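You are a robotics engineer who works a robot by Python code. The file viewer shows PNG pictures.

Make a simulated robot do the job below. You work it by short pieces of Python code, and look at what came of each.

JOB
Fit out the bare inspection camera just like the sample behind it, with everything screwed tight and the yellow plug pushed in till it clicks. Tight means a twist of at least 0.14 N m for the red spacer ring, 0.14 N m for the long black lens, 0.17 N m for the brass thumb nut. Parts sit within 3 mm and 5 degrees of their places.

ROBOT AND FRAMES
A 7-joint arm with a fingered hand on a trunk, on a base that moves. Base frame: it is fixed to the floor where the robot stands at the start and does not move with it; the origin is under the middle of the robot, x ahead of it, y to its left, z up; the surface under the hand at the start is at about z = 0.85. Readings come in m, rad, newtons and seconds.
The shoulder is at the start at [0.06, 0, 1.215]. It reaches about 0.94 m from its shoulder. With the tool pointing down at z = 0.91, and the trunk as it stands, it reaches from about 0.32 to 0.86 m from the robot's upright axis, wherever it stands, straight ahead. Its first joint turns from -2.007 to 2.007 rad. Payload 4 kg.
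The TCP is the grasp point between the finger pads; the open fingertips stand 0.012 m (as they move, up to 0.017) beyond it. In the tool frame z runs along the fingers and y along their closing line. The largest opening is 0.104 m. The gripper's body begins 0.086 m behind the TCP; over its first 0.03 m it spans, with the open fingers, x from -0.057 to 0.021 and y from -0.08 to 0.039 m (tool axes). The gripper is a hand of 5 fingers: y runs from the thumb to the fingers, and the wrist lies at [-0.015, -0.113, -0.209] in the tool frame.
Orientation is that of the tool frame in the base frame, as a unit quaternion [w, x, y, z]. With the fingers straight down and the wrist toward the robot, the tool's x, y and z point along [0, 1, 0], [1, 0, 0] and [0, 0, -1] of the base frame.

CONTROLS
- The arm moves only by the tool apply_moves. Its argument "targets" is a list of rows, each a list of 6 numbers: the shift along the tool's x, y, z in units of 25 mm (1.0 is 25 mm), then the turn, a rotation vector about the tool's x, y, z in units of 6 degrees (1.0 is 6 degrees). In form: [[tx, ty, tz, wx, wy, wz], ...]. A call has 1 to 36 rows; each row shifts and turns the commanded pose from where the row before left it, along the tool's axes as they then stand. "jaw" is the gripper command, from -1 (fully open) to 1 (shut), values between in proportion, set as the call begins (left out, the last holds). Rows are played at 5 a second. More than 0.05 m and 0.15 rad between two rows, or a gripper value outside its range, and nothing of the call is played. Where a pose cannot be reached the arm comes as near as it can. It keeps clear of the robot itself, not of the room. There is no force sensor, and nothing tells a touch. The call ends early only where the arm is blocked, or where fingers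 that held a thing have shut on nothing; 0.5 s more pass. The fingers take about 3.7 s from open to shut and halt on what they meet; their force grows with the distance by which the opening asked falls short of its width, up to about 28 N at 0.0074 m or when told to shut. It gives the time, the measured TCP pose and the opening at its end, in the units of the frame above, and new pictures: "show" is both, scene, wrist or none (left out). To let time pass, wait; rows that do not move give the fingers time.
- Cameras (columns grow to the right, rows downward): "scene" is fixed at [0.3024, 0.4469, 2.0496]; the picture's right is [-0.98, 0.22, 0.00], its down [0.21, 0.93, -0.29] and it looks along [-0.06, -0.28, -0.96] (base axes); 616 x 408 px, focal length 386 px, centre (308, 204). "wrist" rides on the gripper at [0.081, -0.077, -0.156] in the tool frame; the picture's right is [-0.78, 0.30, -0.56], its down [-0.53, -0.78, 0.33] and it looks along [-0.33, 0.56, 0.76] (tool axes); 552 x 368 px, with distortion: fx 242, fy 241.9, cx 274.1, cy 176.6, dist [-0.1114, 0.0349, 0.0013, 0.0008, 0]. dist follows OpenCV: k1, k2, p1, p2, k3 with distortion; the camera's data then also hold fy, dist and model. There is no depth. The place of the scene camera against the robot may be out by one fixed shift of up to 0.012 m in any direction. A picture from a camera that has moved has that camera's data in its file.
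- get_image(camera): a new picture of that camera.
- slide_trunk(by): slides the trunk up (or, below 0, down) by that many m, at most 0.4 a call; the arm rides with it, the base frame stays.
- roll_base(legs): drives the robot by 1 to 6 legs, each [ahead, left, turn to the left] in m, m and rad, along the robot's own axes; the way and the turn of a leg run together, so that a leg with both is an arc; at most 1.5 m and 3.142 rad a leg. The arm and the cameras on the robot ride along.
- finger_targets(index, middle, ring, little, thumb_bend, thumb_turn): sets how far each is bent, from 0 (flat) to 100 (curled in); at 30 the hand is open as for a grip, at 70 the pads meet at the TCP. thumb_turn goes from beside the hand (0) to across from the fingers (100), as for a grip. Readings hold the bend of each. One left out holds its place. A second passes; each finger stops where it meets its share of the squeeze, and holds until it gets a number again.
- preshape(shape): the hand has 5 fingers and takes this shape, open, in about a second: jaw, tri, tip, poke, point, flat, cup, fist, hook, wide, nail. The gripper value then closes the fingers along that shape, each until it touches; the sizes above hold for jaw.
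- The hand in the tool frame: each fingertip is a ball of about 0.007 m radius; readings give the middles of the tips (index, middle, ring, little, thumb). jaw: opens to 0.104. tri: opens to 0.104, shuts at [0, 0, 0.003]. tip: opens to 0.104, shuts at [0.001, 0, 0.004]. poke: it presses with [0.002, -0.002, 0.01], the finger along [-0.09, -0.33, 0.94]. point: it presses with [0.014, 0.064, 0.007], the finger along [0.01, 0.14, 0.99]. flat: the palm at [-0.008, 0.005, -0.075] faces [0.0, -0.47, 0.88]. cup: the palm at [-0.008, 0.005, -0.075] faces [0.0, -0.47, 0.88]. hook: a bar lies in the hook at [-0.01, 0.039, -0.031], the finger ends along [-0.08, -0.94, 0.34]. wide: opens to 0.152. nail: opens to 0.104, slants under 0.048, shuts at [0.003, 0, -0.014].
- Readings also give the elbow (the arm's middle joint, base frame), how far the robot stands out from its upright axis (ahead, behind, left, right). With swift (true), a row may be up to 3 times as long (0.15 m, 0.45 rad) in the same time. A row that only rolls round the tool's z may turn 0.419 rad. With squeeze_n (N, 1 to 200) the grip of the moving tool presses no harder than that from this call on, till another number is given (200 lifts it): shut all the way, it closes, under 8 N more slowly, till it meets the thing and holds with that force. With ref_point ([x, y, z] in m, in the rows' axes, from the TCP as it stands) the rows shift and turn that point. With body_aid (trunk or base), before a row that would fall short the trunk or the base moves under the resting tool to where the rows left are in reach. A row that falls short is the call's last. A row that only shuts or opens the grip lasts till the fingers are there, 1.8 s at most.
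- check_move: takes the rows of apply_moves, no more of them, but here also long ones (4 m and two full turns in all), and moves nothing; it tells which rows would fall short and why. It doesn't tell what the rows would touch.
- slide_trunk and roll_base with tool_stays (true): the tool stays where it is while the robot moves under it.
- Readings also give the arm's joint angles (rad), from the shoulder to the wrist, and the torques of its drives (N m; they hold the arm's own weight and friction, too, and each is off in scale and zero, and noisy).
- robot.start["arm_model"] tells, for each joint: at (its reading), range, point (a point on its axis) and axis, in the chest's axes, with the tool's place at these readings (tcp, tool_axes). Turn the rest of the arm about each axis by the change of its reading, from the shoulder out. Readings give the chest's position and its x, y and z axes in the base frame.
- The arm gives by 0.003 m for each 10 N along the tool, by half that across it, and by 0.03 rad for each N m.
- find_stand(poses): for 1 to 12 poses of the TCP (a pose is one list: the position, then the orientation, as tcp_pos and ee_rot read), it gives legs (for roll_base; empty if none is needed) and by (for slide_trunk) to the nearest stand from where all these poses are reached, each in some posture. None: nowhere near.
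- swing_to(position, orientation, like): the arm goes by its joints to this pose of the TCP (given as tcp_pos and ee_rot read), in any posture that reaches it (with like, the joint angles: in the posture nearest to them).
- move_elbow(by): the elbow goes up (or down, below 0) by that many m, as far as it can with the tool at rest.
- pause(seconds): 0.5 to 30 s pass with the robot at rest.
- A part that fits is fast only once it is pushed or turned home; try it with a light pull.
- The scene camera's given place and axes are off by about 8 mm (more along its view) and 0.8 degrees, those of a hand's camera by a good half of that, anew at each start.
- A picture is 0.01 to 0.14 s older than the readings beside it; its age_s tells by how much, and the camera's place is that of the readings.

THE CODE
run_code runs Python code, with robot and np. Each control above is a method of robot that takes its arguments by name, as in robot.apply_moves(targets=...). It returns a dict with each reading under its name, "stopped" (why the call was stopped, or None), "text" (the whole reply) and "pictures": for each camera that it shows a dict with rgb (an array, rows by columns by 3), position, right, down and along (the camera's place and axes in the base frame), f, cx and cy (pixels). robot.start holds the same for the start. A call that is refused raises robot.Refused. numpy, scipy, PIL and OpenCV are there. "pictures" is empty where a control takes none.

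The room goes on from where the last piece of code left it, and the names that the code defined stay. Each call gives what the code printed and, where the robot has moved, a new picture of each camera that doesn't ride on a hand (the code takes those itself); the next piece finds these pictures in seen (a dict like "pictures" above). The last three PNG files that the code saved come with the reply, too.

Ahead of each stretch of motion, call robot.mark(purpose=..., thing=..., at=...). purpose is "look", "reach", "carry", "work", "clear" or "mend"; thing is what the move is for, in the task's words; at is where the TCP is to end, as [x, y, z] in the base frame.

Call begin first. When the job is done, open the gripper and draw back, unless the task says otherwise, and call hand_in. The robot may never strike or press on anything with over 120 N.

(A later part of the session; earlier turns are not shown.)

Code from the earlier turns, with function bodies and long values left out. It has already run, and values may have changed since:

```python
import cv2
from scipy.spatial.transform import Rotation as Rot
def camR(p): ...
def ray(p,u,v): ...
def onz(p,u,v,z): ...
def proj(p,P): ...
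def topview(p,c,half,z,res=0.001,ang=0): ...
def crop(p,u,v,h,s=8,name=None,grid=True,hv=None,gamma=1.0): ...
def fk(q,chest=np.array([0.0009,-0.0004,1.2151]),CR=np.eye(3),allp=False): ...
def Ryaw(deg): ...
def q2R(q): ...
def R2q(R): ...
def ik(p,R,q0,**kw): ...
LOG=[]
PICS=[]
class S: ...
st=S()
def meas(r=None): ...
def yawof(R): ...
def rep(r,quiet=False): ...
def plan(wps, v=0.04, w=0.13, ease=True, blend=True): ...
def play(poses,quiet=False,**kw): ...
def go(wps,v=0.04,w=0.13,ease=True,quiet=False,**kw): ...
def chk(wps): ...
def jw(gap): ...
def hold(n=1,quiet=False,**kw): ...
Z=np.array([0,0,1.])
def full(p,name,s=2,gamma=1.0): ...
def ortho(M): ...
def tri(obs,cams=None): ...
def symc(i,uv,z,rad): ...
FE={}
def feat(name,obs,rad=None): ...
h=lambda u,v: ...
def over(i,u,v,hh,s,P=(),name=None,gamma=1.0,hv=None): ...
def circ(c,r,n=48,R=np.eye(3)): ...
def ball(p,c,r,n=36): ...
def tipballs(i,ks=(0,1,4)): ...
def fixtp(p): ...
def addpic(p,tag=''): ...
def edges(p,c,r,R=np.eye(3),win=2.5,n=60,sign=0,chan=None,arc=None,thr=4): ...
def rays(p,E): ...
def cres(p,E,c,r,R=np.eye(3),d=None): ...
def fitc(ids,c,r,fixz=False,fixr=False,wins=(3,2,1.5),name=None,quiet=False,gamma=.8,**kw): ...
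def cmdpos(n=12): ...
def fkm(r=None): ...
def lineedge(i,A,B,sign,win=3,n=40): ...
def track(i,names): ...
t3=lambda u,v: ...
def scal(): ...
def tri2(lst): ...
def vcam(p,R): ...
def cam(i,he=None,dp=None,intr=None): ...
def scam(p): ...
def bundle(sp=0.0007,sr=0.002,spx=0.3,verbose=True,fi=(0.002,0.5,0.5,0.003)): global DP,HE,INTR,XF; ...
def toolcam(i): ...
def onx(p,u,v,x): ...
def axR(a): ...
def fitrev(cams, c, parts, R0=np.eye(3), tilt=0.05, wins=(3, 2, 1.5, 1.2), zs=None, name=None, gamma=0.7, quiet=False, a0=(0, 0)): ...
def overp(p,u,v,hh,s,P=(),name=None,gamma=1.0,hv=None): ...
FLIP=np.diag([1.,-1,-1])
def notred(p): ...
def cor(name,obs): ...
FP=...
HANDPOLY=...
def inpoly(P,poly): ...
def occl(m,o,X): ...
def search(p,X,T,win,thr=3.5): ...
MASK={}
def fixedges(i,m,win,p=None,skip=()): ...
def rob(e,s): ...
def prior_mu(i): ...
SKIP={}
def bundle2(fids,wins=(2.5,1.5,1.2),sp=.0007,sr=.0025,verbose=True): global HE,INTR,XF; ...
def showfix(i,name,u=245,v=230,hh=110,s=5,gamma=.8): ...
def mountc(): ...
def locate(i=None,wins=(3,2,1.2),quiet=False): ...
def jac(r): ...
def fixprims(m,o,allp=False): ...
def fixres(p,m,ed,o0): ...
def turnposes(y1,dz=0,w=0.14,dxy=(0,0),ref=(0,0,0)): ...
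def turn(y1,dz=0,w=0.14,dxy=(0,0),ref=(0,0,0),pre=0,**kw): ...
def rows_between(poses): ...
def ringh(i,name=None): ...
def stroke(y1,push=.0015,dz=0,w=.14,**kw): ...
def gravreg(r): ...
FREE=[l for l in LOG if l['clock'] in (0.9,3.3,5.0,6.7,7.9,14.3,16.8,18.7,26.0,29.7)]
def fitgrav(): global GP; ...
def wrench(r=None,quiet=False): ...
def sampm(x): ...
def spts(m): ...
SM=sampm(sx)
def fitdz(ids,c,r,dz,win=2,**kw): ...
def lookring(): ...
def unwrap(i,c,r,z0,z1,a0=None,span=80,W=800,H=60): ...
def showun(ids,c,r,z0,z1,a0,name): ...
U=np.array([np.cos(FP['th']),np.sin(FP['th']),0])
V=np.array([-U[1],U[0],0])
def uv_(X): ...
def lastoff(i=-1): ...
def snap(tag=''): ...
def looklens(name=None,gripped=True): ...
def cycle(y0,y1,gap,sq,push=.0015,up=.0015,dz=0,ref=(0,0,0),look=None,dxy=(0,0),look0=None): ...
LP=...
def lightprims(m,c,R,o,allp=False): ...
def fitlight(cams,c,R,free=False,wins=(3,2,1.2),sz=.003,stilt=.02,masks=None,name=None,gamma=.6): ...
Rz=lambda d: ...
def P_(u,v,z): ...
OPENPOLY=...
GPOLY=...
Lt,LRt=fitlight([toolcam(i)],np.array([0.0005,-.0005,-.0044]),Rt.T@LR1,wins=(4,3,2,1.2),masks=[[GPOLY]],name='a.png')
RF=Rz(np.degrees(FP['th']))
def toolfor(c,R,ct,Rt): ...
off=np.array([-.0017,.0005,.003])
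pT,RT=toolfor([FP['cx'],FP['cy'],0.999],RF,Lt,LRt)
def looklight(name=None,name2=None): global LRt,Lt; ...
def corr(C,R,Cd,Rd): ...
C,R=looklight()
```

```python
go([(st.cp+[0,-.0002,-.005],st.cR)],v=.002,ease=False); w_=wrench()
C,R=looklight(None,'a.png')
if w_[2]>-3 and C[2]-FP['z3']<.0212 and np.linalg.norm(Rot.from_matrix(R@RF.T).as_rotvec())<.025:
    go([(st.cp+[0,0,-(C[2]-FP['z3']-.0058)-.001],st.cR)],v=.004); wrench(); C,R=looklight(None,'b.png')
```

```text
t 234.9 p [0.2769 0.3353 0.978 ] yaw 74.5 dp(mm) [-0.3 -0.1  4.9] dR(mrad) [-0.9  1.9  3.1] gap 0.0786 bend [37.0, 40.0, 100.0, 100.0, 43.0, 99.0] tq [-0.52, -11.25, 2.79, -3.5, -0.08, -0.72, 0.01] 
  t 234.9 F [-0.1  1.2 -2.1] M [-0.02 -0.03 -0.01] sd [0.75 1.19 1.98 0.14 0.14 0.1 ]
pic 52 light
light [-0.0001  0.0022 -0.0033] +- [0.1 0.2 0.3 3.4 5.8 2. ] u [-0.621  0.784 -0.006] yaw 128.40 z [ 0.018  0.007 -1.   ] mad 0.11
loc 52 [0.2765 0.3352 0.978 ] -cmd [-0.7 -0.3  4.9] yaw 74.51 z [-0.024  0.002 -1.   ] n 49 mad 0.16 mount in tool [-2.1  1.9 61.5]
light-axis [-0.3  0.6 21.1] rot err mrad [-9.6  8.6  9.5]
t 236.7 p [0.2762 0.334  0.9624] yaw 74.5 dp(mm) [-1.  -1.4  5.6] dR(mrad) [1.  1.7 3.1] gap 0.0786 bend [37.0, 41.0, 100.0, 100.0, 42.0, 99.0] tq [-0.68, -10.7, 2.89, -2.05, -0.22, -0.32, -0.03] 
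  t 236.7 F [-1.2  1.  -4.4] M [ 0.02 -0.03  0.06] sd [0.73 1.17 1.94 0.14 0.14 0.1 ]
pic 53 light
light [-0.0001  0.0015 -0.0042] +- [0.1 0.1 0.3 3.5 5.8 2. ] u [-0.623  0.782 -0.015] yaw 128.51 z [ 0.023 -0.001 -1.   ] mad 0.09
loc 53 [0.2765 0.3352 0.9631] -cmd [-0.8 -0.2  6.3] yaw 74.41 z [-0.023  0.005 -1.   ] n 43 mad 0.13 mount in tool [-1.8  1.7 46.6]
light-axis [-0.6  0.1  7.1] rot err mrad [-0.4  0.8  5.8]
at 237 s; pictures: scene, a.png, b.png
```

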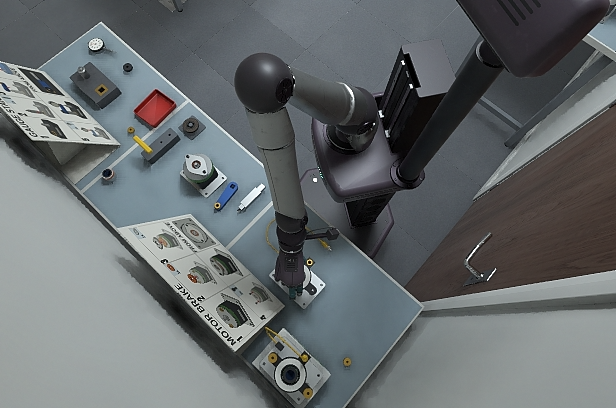

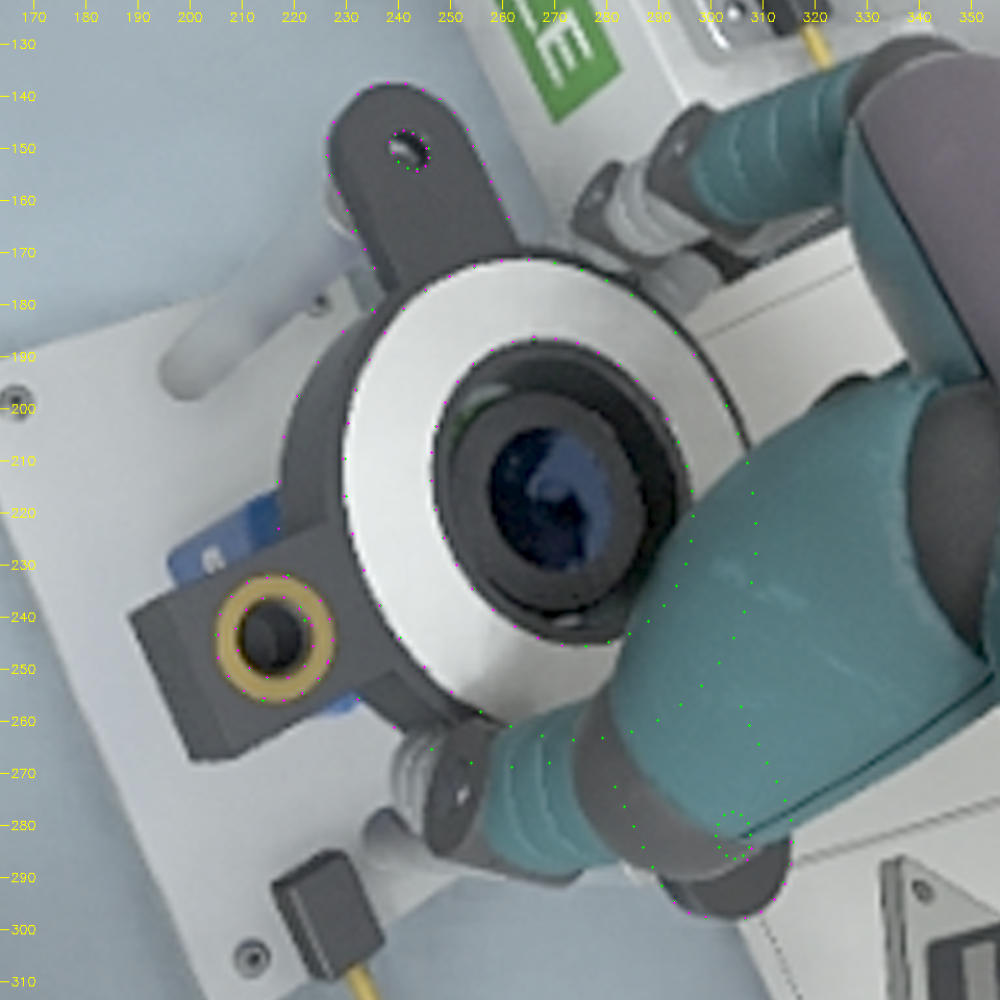

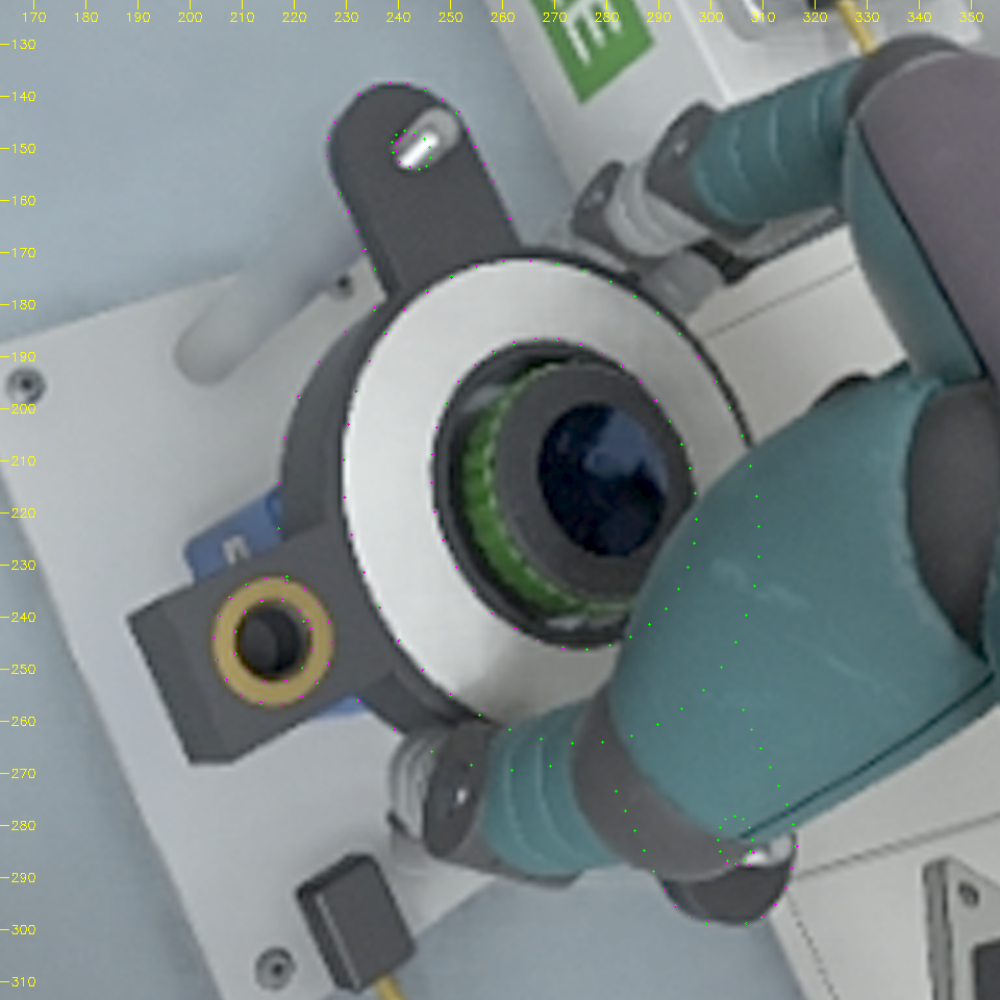

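```python
print(tri({**FE['nutB'],36:(361.5,275.5)})); NB=tri({**FE['nutB'],36:(361.5,275.5)})[0]; print(uv_(NB))
off=np.array([-.0017,.001,.004])
W=[(st.cp+Z*.045,st.cR),(NB*[1,1,0]+Z*.985-off-U*.015-V*.02,Ryaw(80)),(NB*[1,1,0]+Z*.905-off,Ryaw(80))]
r=robot.check_move(targets=rows_between([(st.cp,st.cR)]+W+[(NB*[1,1,0]+Z*.86-off,Ryaw(80))])); print(r['text'])
if 'every row is in reach' in r and np.linalg.norm(NB-[.187,.59,.865])<.015:
    robot.mark(purpose='clear',thing='ring light',at=list(st.cp+Z*.045))
    hold(1,jaw=jw(.1)); FREE.append(LOG[-1])
    Pz=plan(W); k=next(k for k,(p,R) in enumerate(Pz) if p[2]>st.cp[2]+.028)
    play(Pz[:k+1]); i=snap('light placed'); iLP=i
    robot.mark(purpose='reach',thing='brass thumb nut',at=list(NB))
    go(W[1:],jaw=jw(.04)); FREE.append(LOG[-1]); i=snap('over nutB'); st.y=80
    over(i,276,184,276,3,[circ(NB,.012),tipballs(i)],'a.png',hv=184,gamma=.7); full(PICS[iLP],'b.png')
```

```text
(array([0.1832, 0.5898, 0.8672]), [[-0.2, -0.5], [-0.2, -0.5], [0.3, 2.1], [0.7, -0.2]])
[0.4917 0.3737 0.8672]
every row is in reach
fingertips at the last pose, as now bent (base frame): [[0.184, 0.637, 0.855], [0.199, 0.631, 0.856], [0.208, 0.58, 0.925], [0.219, 0.577, 0.931], [0.176, 0.545, 0.857]]
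t 238.2 p [0.276  0.3352 0.9613] yaw 74.6 dp(mm) [-1.2 -0.2  4.5] dR(mrad) [-0.7  3.9  5.1] gap 0.0961 bend [32.0, 31.0, 95.0, 97.0, 34.0, 97.0] tq [0.07, -12.89, 2.92, -3.12, -0.16, -0.75, 0.03] 
t 239.1 p [0.2737 0.3431 0.9883] yaw 74.6 dp(mm) [-0.7  0.7  2.1] dR(mrad) [-0.9  1.9  5.1] gap 0.0961 bend [32.0, 31.0, 95.0, 96.0, 34.0, 97.0] tq [-0.01, -12.15, 2.95, -4.14, -0.04, -0.65, 0.09] 
pic 54 light placed
t 241.7 p [0.1836 0.587  0.906 ] yaw 80.2 dp(mm) [-1.3 -1.8  5. ] dR(mrad) [4.2 1.6 4.3] gap 0.0405 bend [55.0, 54.0, 95.0, 96.0, 54.0, 100.0] tq [0.42, -19.67, 1.47, -5.19, -0.13, -0.88, -0.01] 
pic 55 over nutB
at 242 s; pictures: scene, a.png, b.png
```

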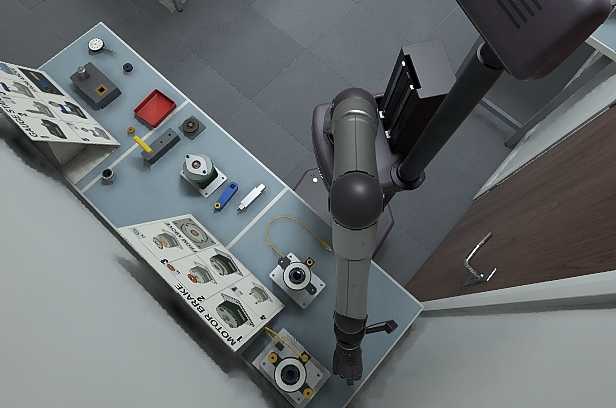

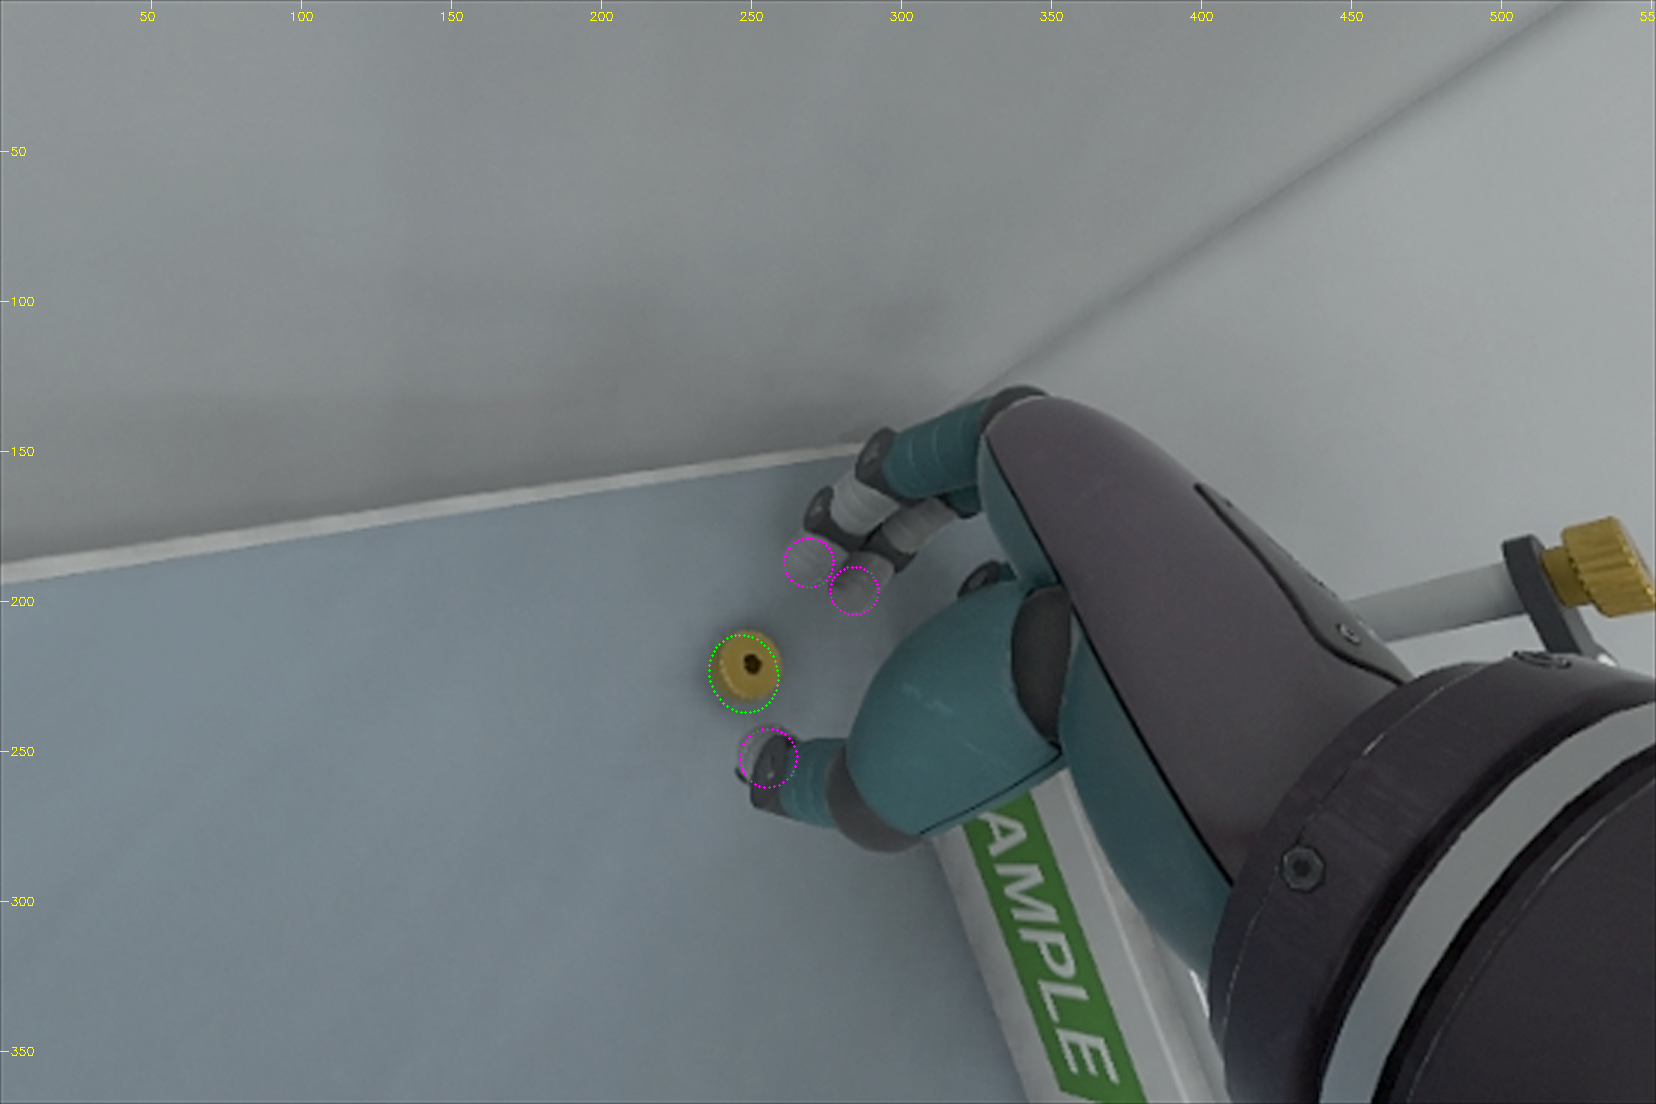

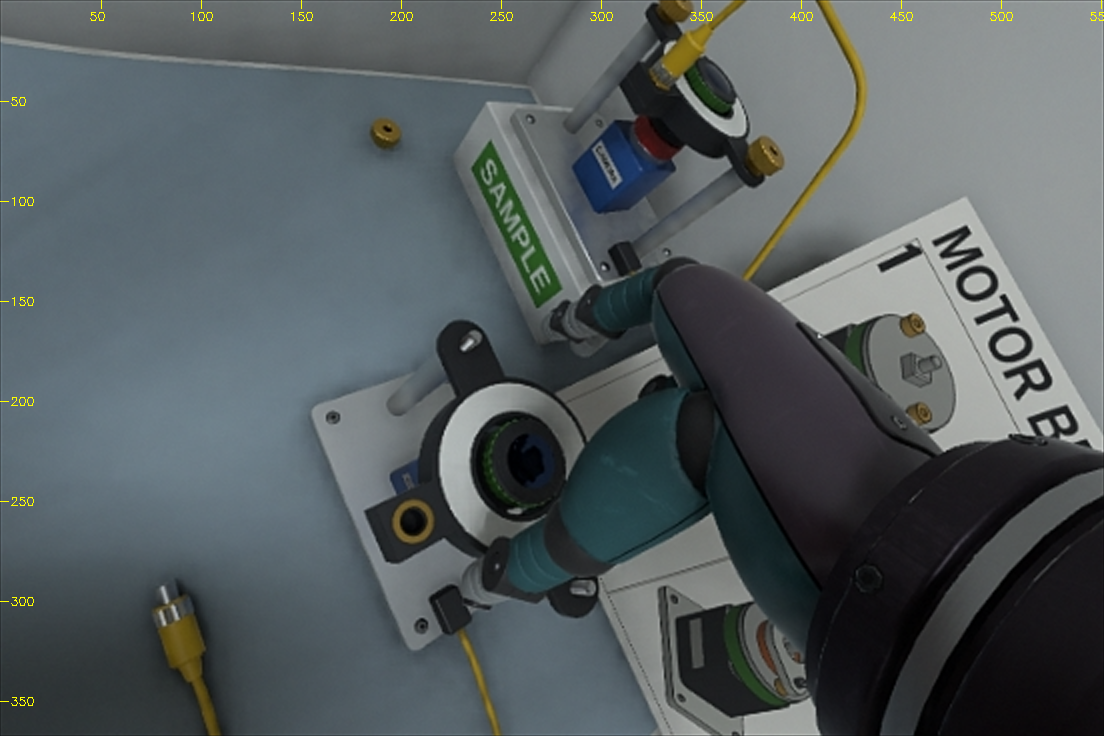

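```python
gold=[-.7,-.3,1]
NUT=[dict(dz=0,r=.0105,sr=.002,sign=1,chan=gold,arc=('far',0.05),n=40),dict(dz=-.010,sdz=.003,r=.0105,sr=.002,sign=1,chan=gold,arc=('near',0.05),n=40),dict(dz=0,r=.003,sr=.0005,sign=1,chan=[.6,.4,0],n=20)]
NB=tri({7:FE['nutB'][7],36:(361.5,275.5),54:h(388,127),55:t3(752,664)}); print(NB); NB=NB[0]
nb,_,nx=fitrev([cam(i) for i in (7,54,55)],NB,NUT,tilt=1e-4,name='a.png',wins=(2,1.5,1.2))
fitrev([cam(55)],nb,NUT,tilt=1e-4,zs=1e-4,wins=(2,1.5,1.2))
vS=np.array([-np.sin(SM['th']),np.cos(SM['th']),0]); sn=np.array([SM['cx'],SM['cy'],SM['z3']+.024])-vS*.0575
s1_,_,_=fitrev([cam(i) for i in (6,7,8)],sn,NUT,tilt=1e-4,name='b.png',zs=.01,wins=(3,2,1.5,1.2)); print(s1_-sn)
sn2=sn+vS*.115
over(55,520,190,35,12,[np.vstack([circ(sn2+Z*k,r) for k,r in ((0,.0105),(-.012,.0105),(-.018,.0065))])],'c.png');
```

```text
(array([0.1843, 0.592 , 0.8661]), [[0.5, -0.2], [0.8, 1.1], [-0.6, 0.2], [-1.6, 1.4]])
rev c [0.1846 0.5928 0.8644] +- [0.2 0.3 0.4] axis [-0.  0.  1.] +- [0. 0.] dz [ -0.  -12.2   0. ] r [10.58  8.44  2.93] mad 0.25 n 152
rev c [0.1864 0.5945 0.8644] +- [0.2 0.2 0.1] axis [0. 0. 1.] +- [0. 0.] dz [-0.  -9.3  0. ] r [10.72 10.34  3.18] mad 0.08 n 60
rev c [0.3756 0.5257 1.0527] +- [0.7 1.  0.2] axis [0. 0. 1.] +- [0. 0.] dz [ -0.  -10.2   0. ] r [ 7.9  10.32  2.51] mad 0.19 n 151
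[ 0.0002  0.0003 -0.001 ]
at 242 s; pictures: a.png, b.png, c.png
```

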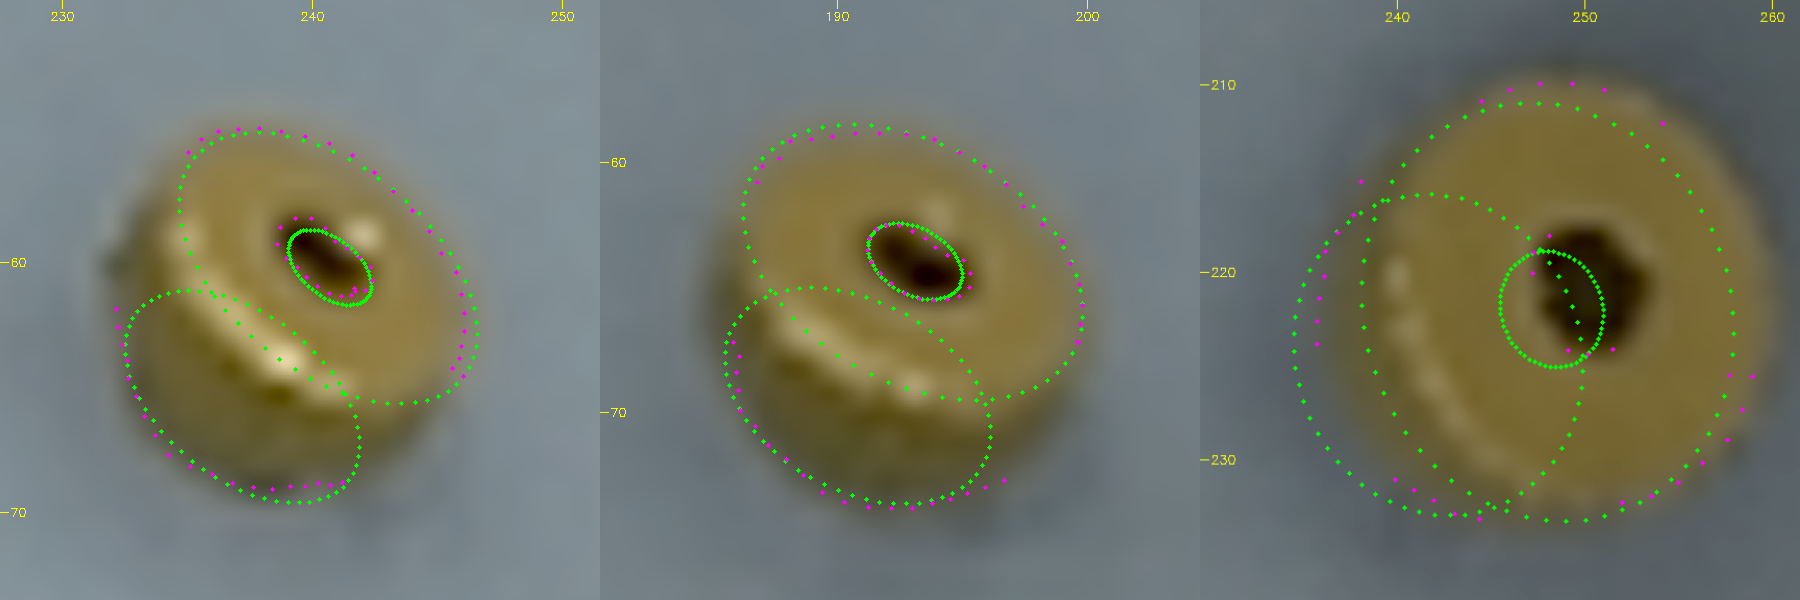

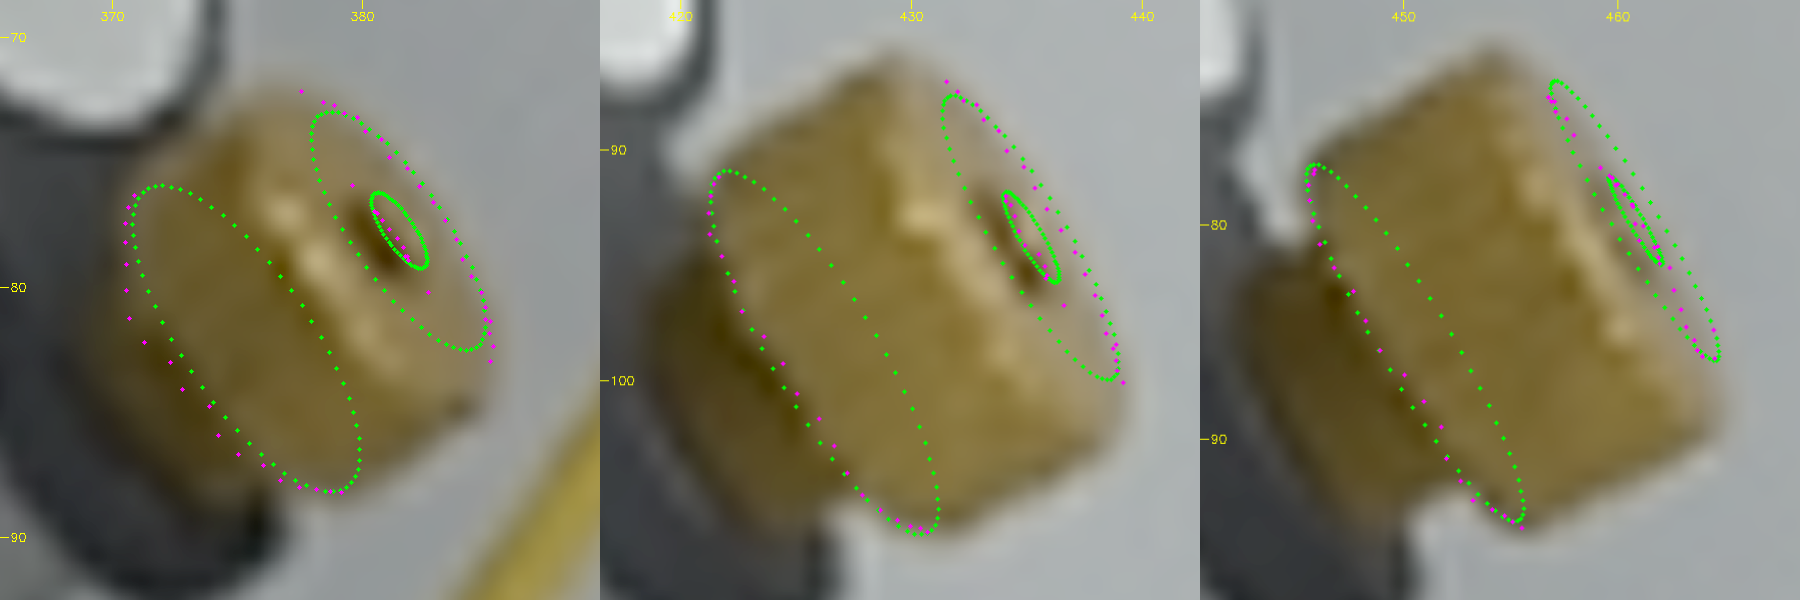

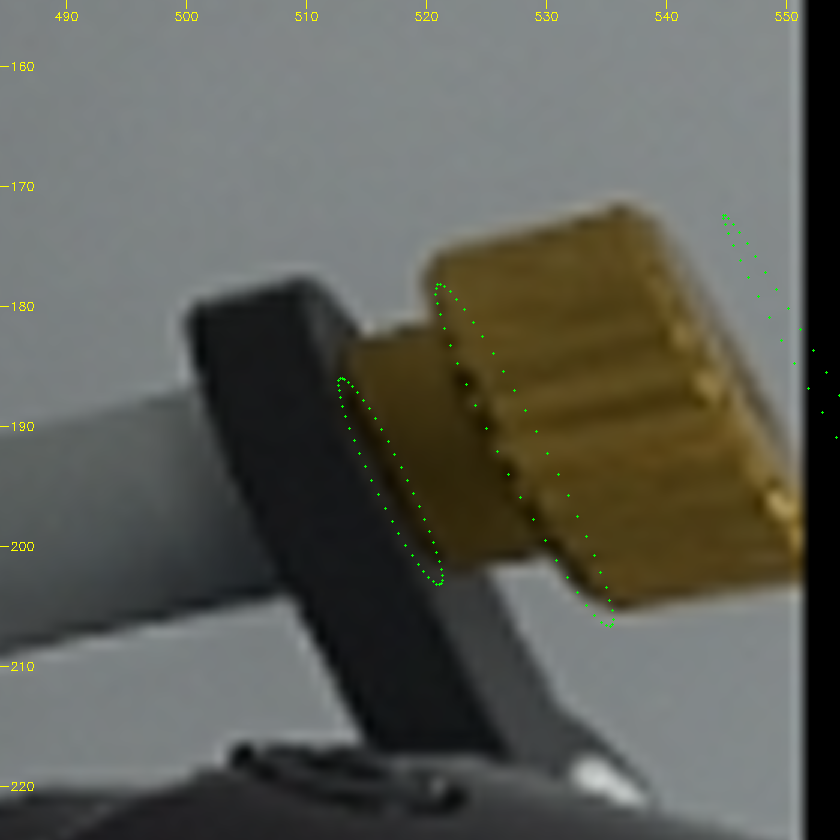

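```python
NUT=[dict(dz=0,r=.0106,sign=1,chan=gold,arc=('far',0.05),n=40),dict(dz=-.0093,r=.0103,sign=1,chan=gold,arc=('near',0.05),n=40),dict(dz=0,r=.0031,sr=.0003,sign=1,chan=[.6,.4,0],n=20)]
c=cam(55); nb,_,_=fitrev([c],onz(c,250.3,221,.8665),NUT,tilt=1e-4,zs=1e-4,wins=(2,1.5,1.2)); d=c['tR'].T@(nb-c['tp']); print(d)
d=d+[-.0005,.0008,.0012]
go([(st.cp+st.cR@(d*[1,1,.5]),st.cR),(st.cp+st.cR@d,st.cR)],v=.014); wrench(); i=snap('around nutB')
def findnut(p,guess):
    im=p['rgb'].astype(float); m=((im[...,0]-im[...,2])>.35*im[...,0])&(im[...,0]>30)&(im[...,1]>.6*im[...,0]); uv=proj(p,guess)[0]; Y,X=np.nonzero(m); k=np.hypot(X-uv[0],Y-uv[1])<22
    hull=cv2.convexHull(np.c_[X[k],Y[k]].astype(np.int32)); mk=np.zeros(m.shape,np.uint8); cv2.fillConvexPoly(mk,hull,1); mk=cv2.erode(mk,np.ones((9,9)))
    g=cv2.GaussianBlur(im[...,0],(0,0),1.8)-cv2.GaussianBlur(im[...,0],(0,0),4); g[mk==0]=1e3; y,x=np.unravel_index(g.argmin(),g.shape); return onz(p,x,y,guess[2])
tc=toolcam(i); zt=cam(i)['tp'][2]-.8665; nt,nR,_=fitrev([tc],findnut(tc,np.array([0,0,zt])),NUT,FLIP,tilt=.003,zs=.001,name='a.png',wins=(2,1.5,1.2))
```

```text
rev c [0.1854 0.5937 0.8665] +- [0.1 0.1 0.1] axis [0. 0. 1.] +- [0. 0.] dz [-0.  -9.3 -0. ] r [10.6  10.3   3.15] mad 0.09 n 60
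[-0.0019  0.0071  0.04  ]
t 243.6 p [0.1864 0.5954 0.8643] yaw 80.1 dp(mm) [-2.2 -0.8  4.5] dR(mrad) [4.2 1.6 2.3] gap 0.0405 bend [55.0, 54.0, 95.0, 96.0, 54.0, 100.0] tq [0.51, -20.66, 1.74, -5.34, -0.18, -0.87, -0.03] 
  t 243.6 F [ 0.4  0.4 -0.4] M [0.01 0.02 0.07] sd [0.58 1.15 1.27 0.14 0.14 0.11]
pic 56 around nutB
rev c [ 0.0008 -0.0022 -0.0027] +- [0.4 0.4 0.8] axis [-0.  0. -1.] +- [0.003 0.003] dz [-0.  -9.3  0. ] r [10.6  10.3   3.13] mad 0.11 n 60
at 244 s; pictures: scene, a.png
```

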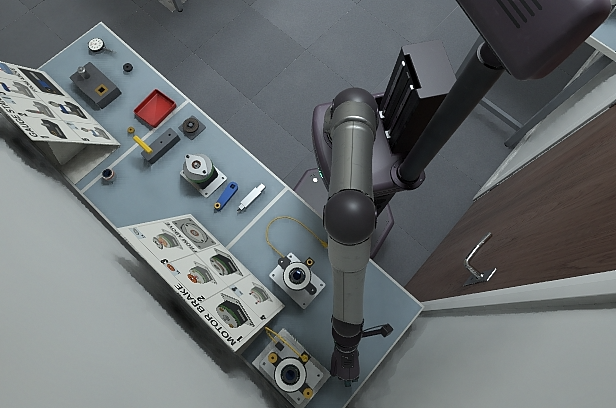

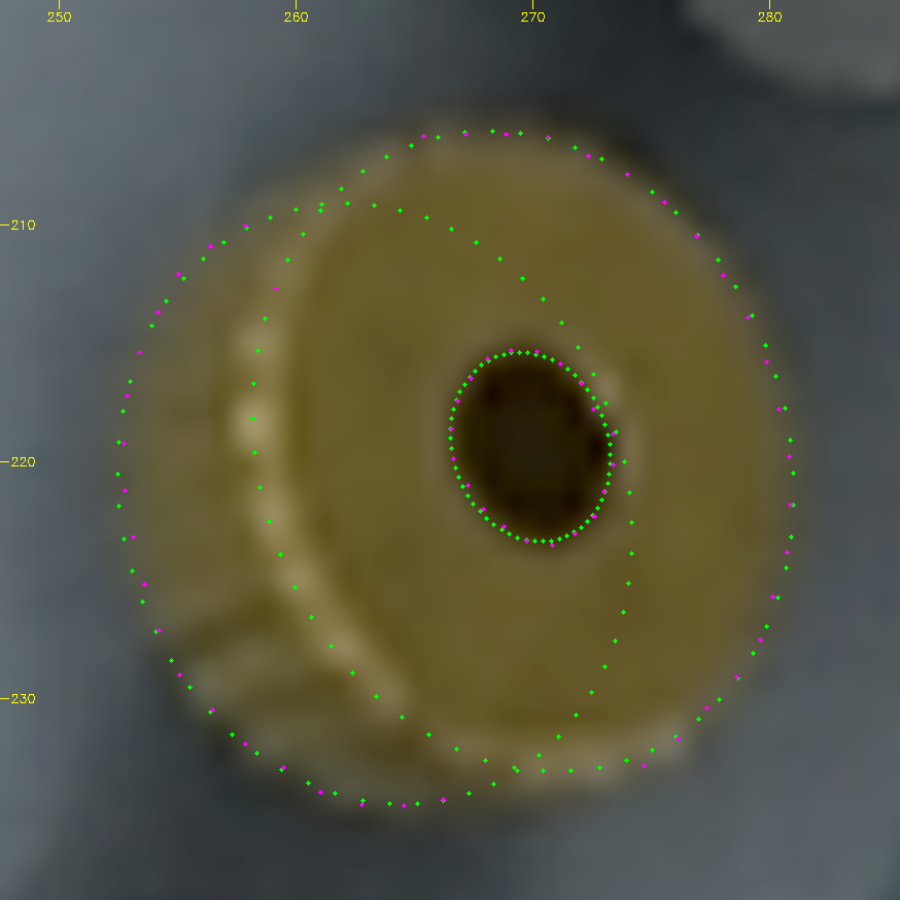

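```python
q=(st.cp+st.cR@np.array([0.0003,-.001,-.0008]),st.cR)
play([q]*7,jaw=1,squeeze_n=10); print(st.r['fingertips']); i=snap('nutB gripped')
NK=[dict(q,keep=lambda E:~((E[:,1]>226)&(E[:,0]<276)&(E[:,0]>254))) for q in NUT]
tc=toolcam(i); nt,nR,_=fitrev([tc],findnut(tc,np.array([0,0,-.002])),NK,FLIP,tilt=.1,zs=.001,name='a.png',wins=(2,1.5,1.2)); over(i,268,215,40,12,[tipballs(i)],'b.png',gamma=.7);
```

```text
t 245.5 p [0.186  0.5944 0.8665] yaw 80.1 dp(mm) [-2.2 -0.8  5.9] dR(mrad) [4.2 1.6 2.3] gap 0.0138 bend [67.0, 65.0, 98.0, 99.0, 64.0, 100.0] tq [0.18, -20.64, 1.42, -4.98, -0.09, -0.8, 0.02] 
[[0.0079, 0.0117, 0.0042], [-0.009, 0.0135, 0.0039], [-0.0255, -0.0071, -0.0604], [-0.036, -0.0081, -0.0662], [-0.0003, -0.0173, 0.0027]]
pic 57 nutB gripped
rev c [ 0.0002 -0.0022 -0.0018] +- [0.5 0.5 0.9] axis [-0.055  0.058 -0.997] +- [0.04  0.036] dz [-0.  -9.3  0. ] r [10.6  10.3   3.32] mad 0.13 n 50
at 246 s; pictures: scene, a.png, b.png
```

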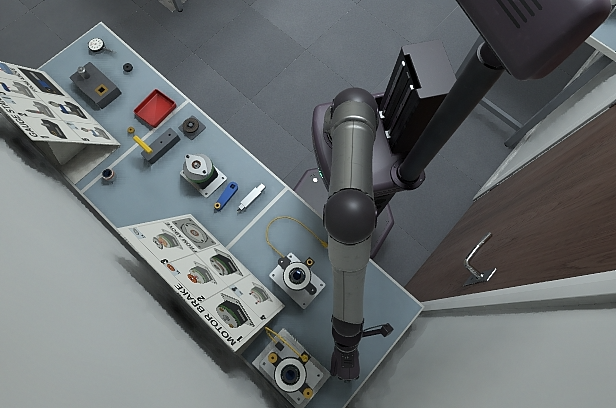

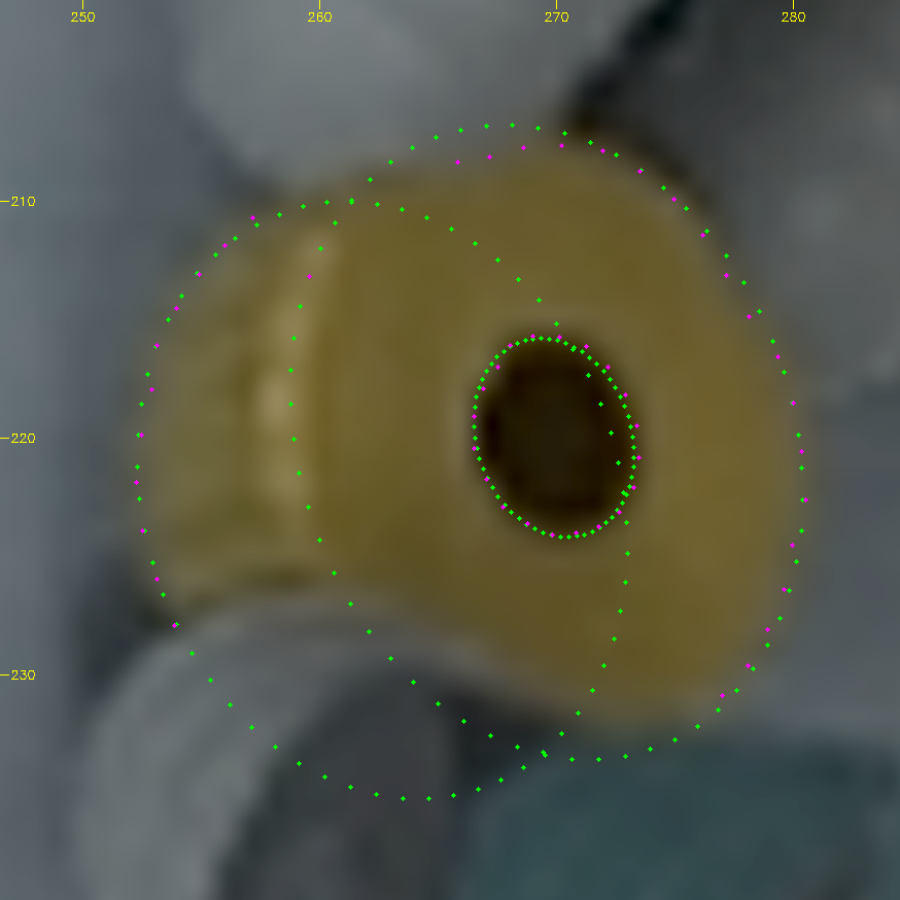

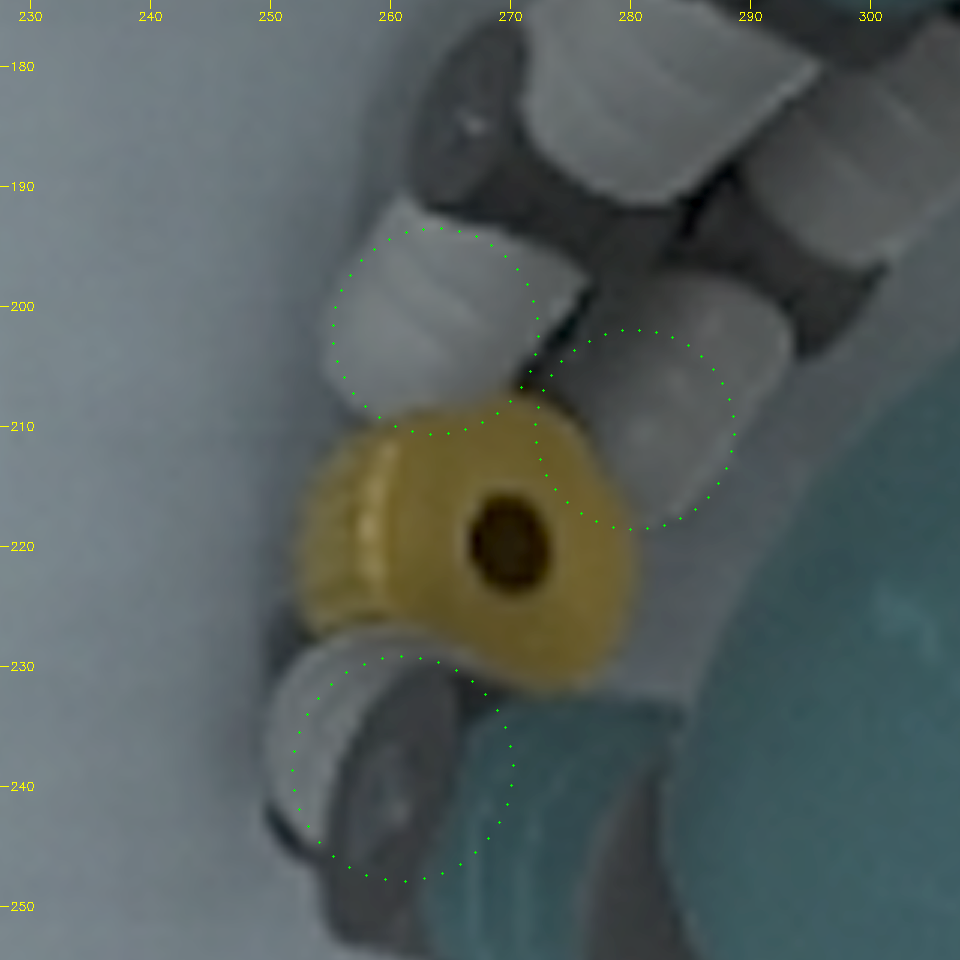

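```python
PL=np.array([FP['cx'],FP['cy'],0])+V*FP['d']; PR=PL-2*V*FP['d']
off=np.array([-.0015,.002,.004]); tgt=PL+Z*.998-Ryaw(180)@(nt*[1,1,0])-off
W=[(st.cp+Z*.09-U*.015,Ryaw(88)),(tgt+Z*.018,Ryaw(172)),(tgt,Ryaw(180))]
chk(W+[(tgt-Z*.012,Ryaw(y)) for y in range(180,-40,-20)])
robot.mark(purpose='carry',thing='brass thumb nut',at=list(PL+Z*.985))
go(W,v=.035,w=.14); st.y=180; FREE.append(LOG[-1]); fitgrav()
MASK[iLP]=[OPENPOLY]; 
def lightmask(p,C,R):
    u,v,z=R.T; hull=lambda X:cv2.convexHull(proj(p,X).astype(np.float32))[:,0]
    return [hull(np.vstack([circ(C+z*k,.042,24,R) for k in(0,-.019)])),hull(np.vstack([circ(C+v*s*.0575+z*k,.014,24,R) for k in(0,-.006) for s in(1,-1)])),hull(np.array([C-u*a+v*b+z*k for a in(.03,.066) for b in(-.014,.014) for k in(0,-.019)]))]
LC=np.array([FP['cx'],FP['cy'],FP['z3']+.0068]); LRW=RF
MASK[iLP]=[OPENPOLY]+lightmask(cam(iLP),LC,RF); SKIP[iLP]=('mi','mo'); c=locate(iLP); fitlight([c],LC,RF,masks=[[OPENPOLY]],stilt=.005)
i=snap('nut over stud'); MASK[i]=[HANDPOLY]+lightmask(cam(i),LC,RF); SKIP[i]=('mi','mo'); c=locate(i); fitlight([c],LC,RF,masks=[[HANDPOLY]],stilt=.005,name='a.png')
tc=toolcam(i); nt,nR,_=fitrev([tc],findnut(tc,np.array([0,0,-.001])),NK,FLIP,tilt=.1,zs=.001,name='b.png',wins=(2,1.5,1.2))
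```

```text
every row is in reach
fingertips at the last pose, as now bent (base frame): [[0.256, 0.385, 0.982], [0.252, 0.368, 0.982], [0.228, 0.36, 1.047], [0.223, 0.35, 1.052], [0.227, 0.387, 0.983]]
t 249.4 p [0.2428 0.3808 0.9984] yaw 180.0 dp(mm) [-0.7 -0.8  4.4] dR(mrad) [0.  5.7 0. ] gap 0.0132 bend [67.0, 65.0, 100.0, 100.0, 63.0, 100.0] tq [-0.22, -16.76, 6.41, -3.76, 0.61, 0.41, 0.0] 
grav res [0.32 0.33 0.2  0.22 0.05 0.08 0.03] 47
loc 54 [0.273  0.3429 0.9887] -cmd [-1.4  0.4  2.5] yaw 74.55 z [-0.024  0.002 -1.   ] n 42 mad 0.11 mount in tool [-7.8 -4.5 72.1]
light [0.2772 0.3361 0.9673] +- [0.1 0.1 0.3 3.1 4.  2. ] u [0.813 0.583 0.001] yaw 35.65 z [-0.    -0.001  1.   ] mad 0.08
pic 58 nut over stud
loc 58 [0.2429 0.38   0.9983] -cmd [-0.6 -1.6  4.3] yaw -179.95 z [-0.005 -0.001 -1.   ] n 21 mad 0.16 mount in tool [ 43.4 -35.1  81.7]
light [0.2772 0.3356 0.9677] +- [0.1 0.1 0.2 4.3 4.1 1.8] u [ 0.812  0.584 -0.003] yaw 35.71 z [0.003 0.002 1.   ] mad 0.11
rev c [-0.0002 -0.0014 -0.0006] +- [0.5 0.5 0.9] axis [-0.039  0.053 -0.998] +- [0.04  0.034] dz [-0.  -9.3  0. ] r [10.6  10.3   3.14] mad 0.11 n 49
at 249 s; pictures: scene, a.png, b.png
```

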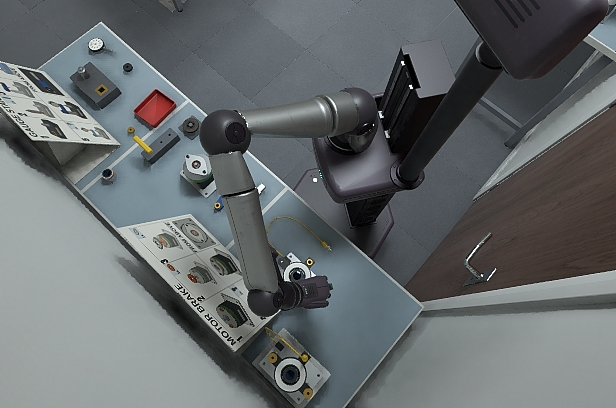

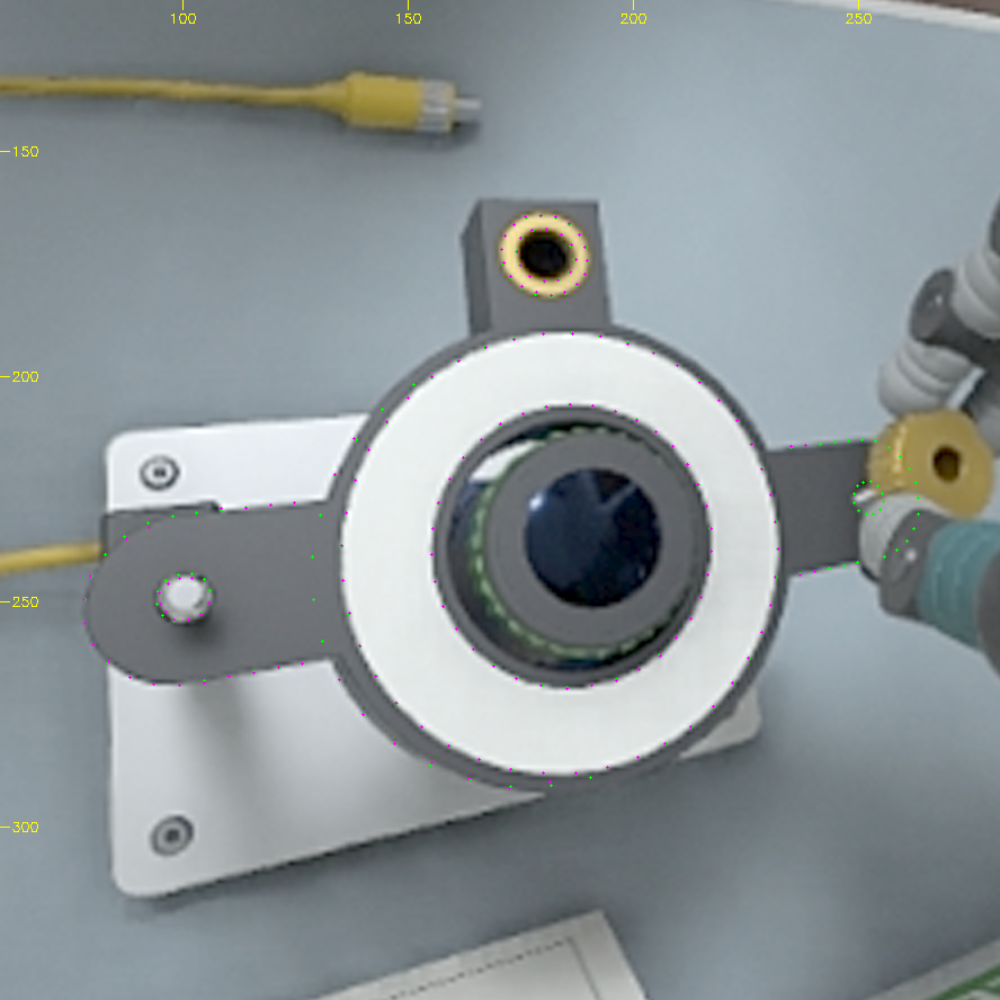

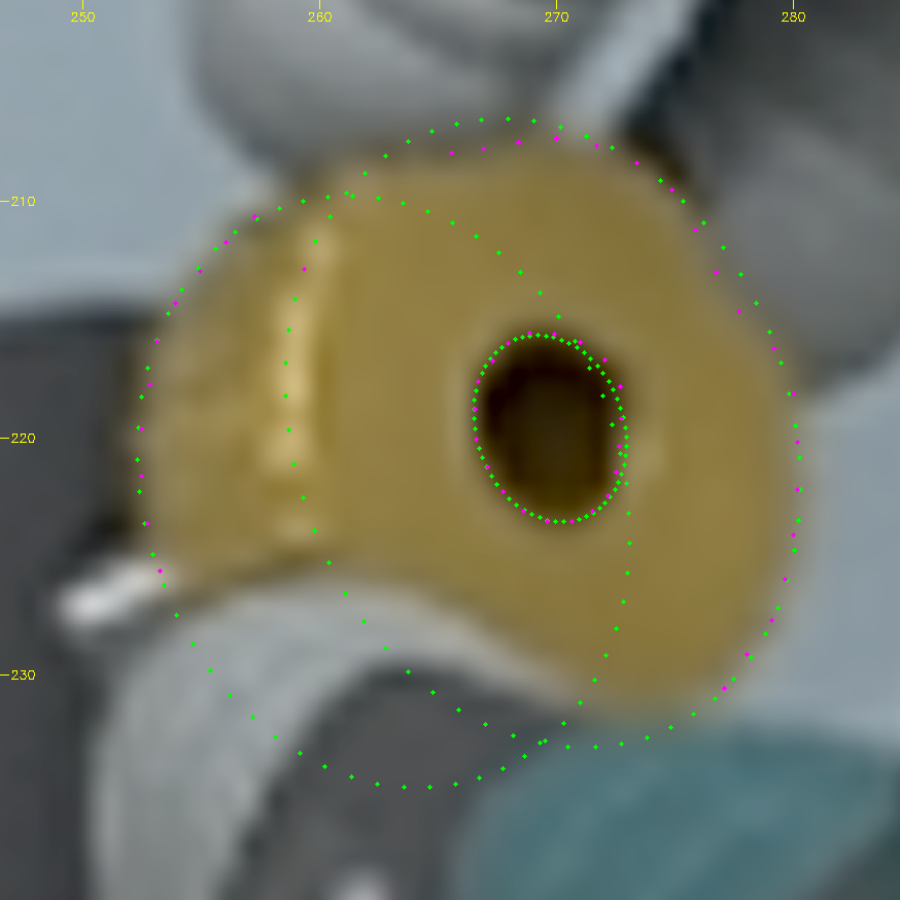

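```python
NK=[dict(q) for q in NUT]
NK[0]['keep']=lambda E:(E[:,1]>218)&(E[:,0]>274); NK[1]['keep']=lambda E:(E[:,1]<225)&(E[:,0]<259)
def looknut(side,tag='nut',name=None,zg=-.001,zs=.0007,held=True,i=None):
    i=snap(tag) if i is None else i; c=cam(i); tc=toolcam(i)
    Lt_,LR_=fitlight([tc],c['tR'].T@(LC-c['tp']),c['tR'].T@RF,masks=[[HANDPOLY]],stilt=.003,sz=.0015,wins=(4,2.5,1.2))
    u,v,z=LR_.T; E=Lt_+v*side*LP['d']+z*LP['ze']
    if not held: zg=(E+z*.018)[2]
    g=findnut(tc,np.array([0,0,zg]))
    n_,nR_,_=fitrev([tc],g,NK,FLIP,tilt=.05 if held else .01,zs=zs,name=name,wins=(2,1.5,1.2),quiet=True)
    o=tc['position']; d=(n_-o)/np.linalg.norm(n_-o); dl=LR_.T@d; nl=LR_.T@(n_-E); t=-(nl[:2]@dl[:2])/(dl[:2]@dl[:2])
    S_=E+z*.011; B=n_-nR_[:,2]*.016
    print('stud top (tool)',(S_*1e3).round(1),'nut top',(n_*1e3).round(1),'axis',nR_[:,2].round(3),'foot',(B*1e3).round(1),'| on axis: off, height over ear',((nl+t*dl)*1e3).round(2))
    return S_,B,i
S_,B,_=looknut(1,i=58); d=S_-B; print(d)
go([(st.cp+st.cR@(d*[1,1,0]+[0,0,d[2]-.0012]),st.cR)],v=.002,ease=False); wrench(); S_,B,i=looknut(1,name='a.png'); print(S_-B)
```

```text
light [ 0.0445 -0.0344  0.0305] +- [0.1 0.1 0.2 2.8 2.8 1.8] u [-0.583 -0.813 -0.003] yaw -125.65 z [-0.     0.004 -1.   ] mad 0.12
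stud top (tool) [-2.3 -0.9 20.1] nut top [ 0.  -1.5 -0.9] axis [-0.019  0.006 -1.   ] foot [ 0.3 -1.6 15.1] | on axis: off, height over ear [-1.11 -0.18 29.07]
[-0.0026  0.0007  0.005 ]
t 250.2 p [0.2441 0.3823 0.9943] yaw 180.0 dp(mm) [ 1.3 -1.8  4.1] dR(mrad) [-1.4  4.2  0. ] gap 0.0132 bend [67.0, 65.0, 100.0, 100.0, 63.0, 100.0] tq [-0.04, -16.83, 6.46, -3.28, 0.64, 0.26, -0.02] 
  t 250.2 F [-0.1  0.1 -0.5] M [ 0.   -0.01  0.04] sd [0.65 0.71 0.94 0.14 0.13 0.08]
pic 59 nut
light [ 0.047  -0.0351  0.0267] +- [0.1 0.1 0.2 2.8 2.8 1.7] u [-0.583 -0.812 -0.004] yaw -125.66 z [ 0.001  0.004 -1.   ] mad 0.11
stud top (tool) [ 0.3 -1.6 16.3] nut top [ 0.  -1.5 -0.9] axis [-0.019  0.006 -1.   ] foot [ 0.3 -1.6 15.1] | on axis: off, height over ear [ 0.2   0.03 28.48]
[-0.      0.      0.0012]
at 250 s; pictures: scene, a.png
```

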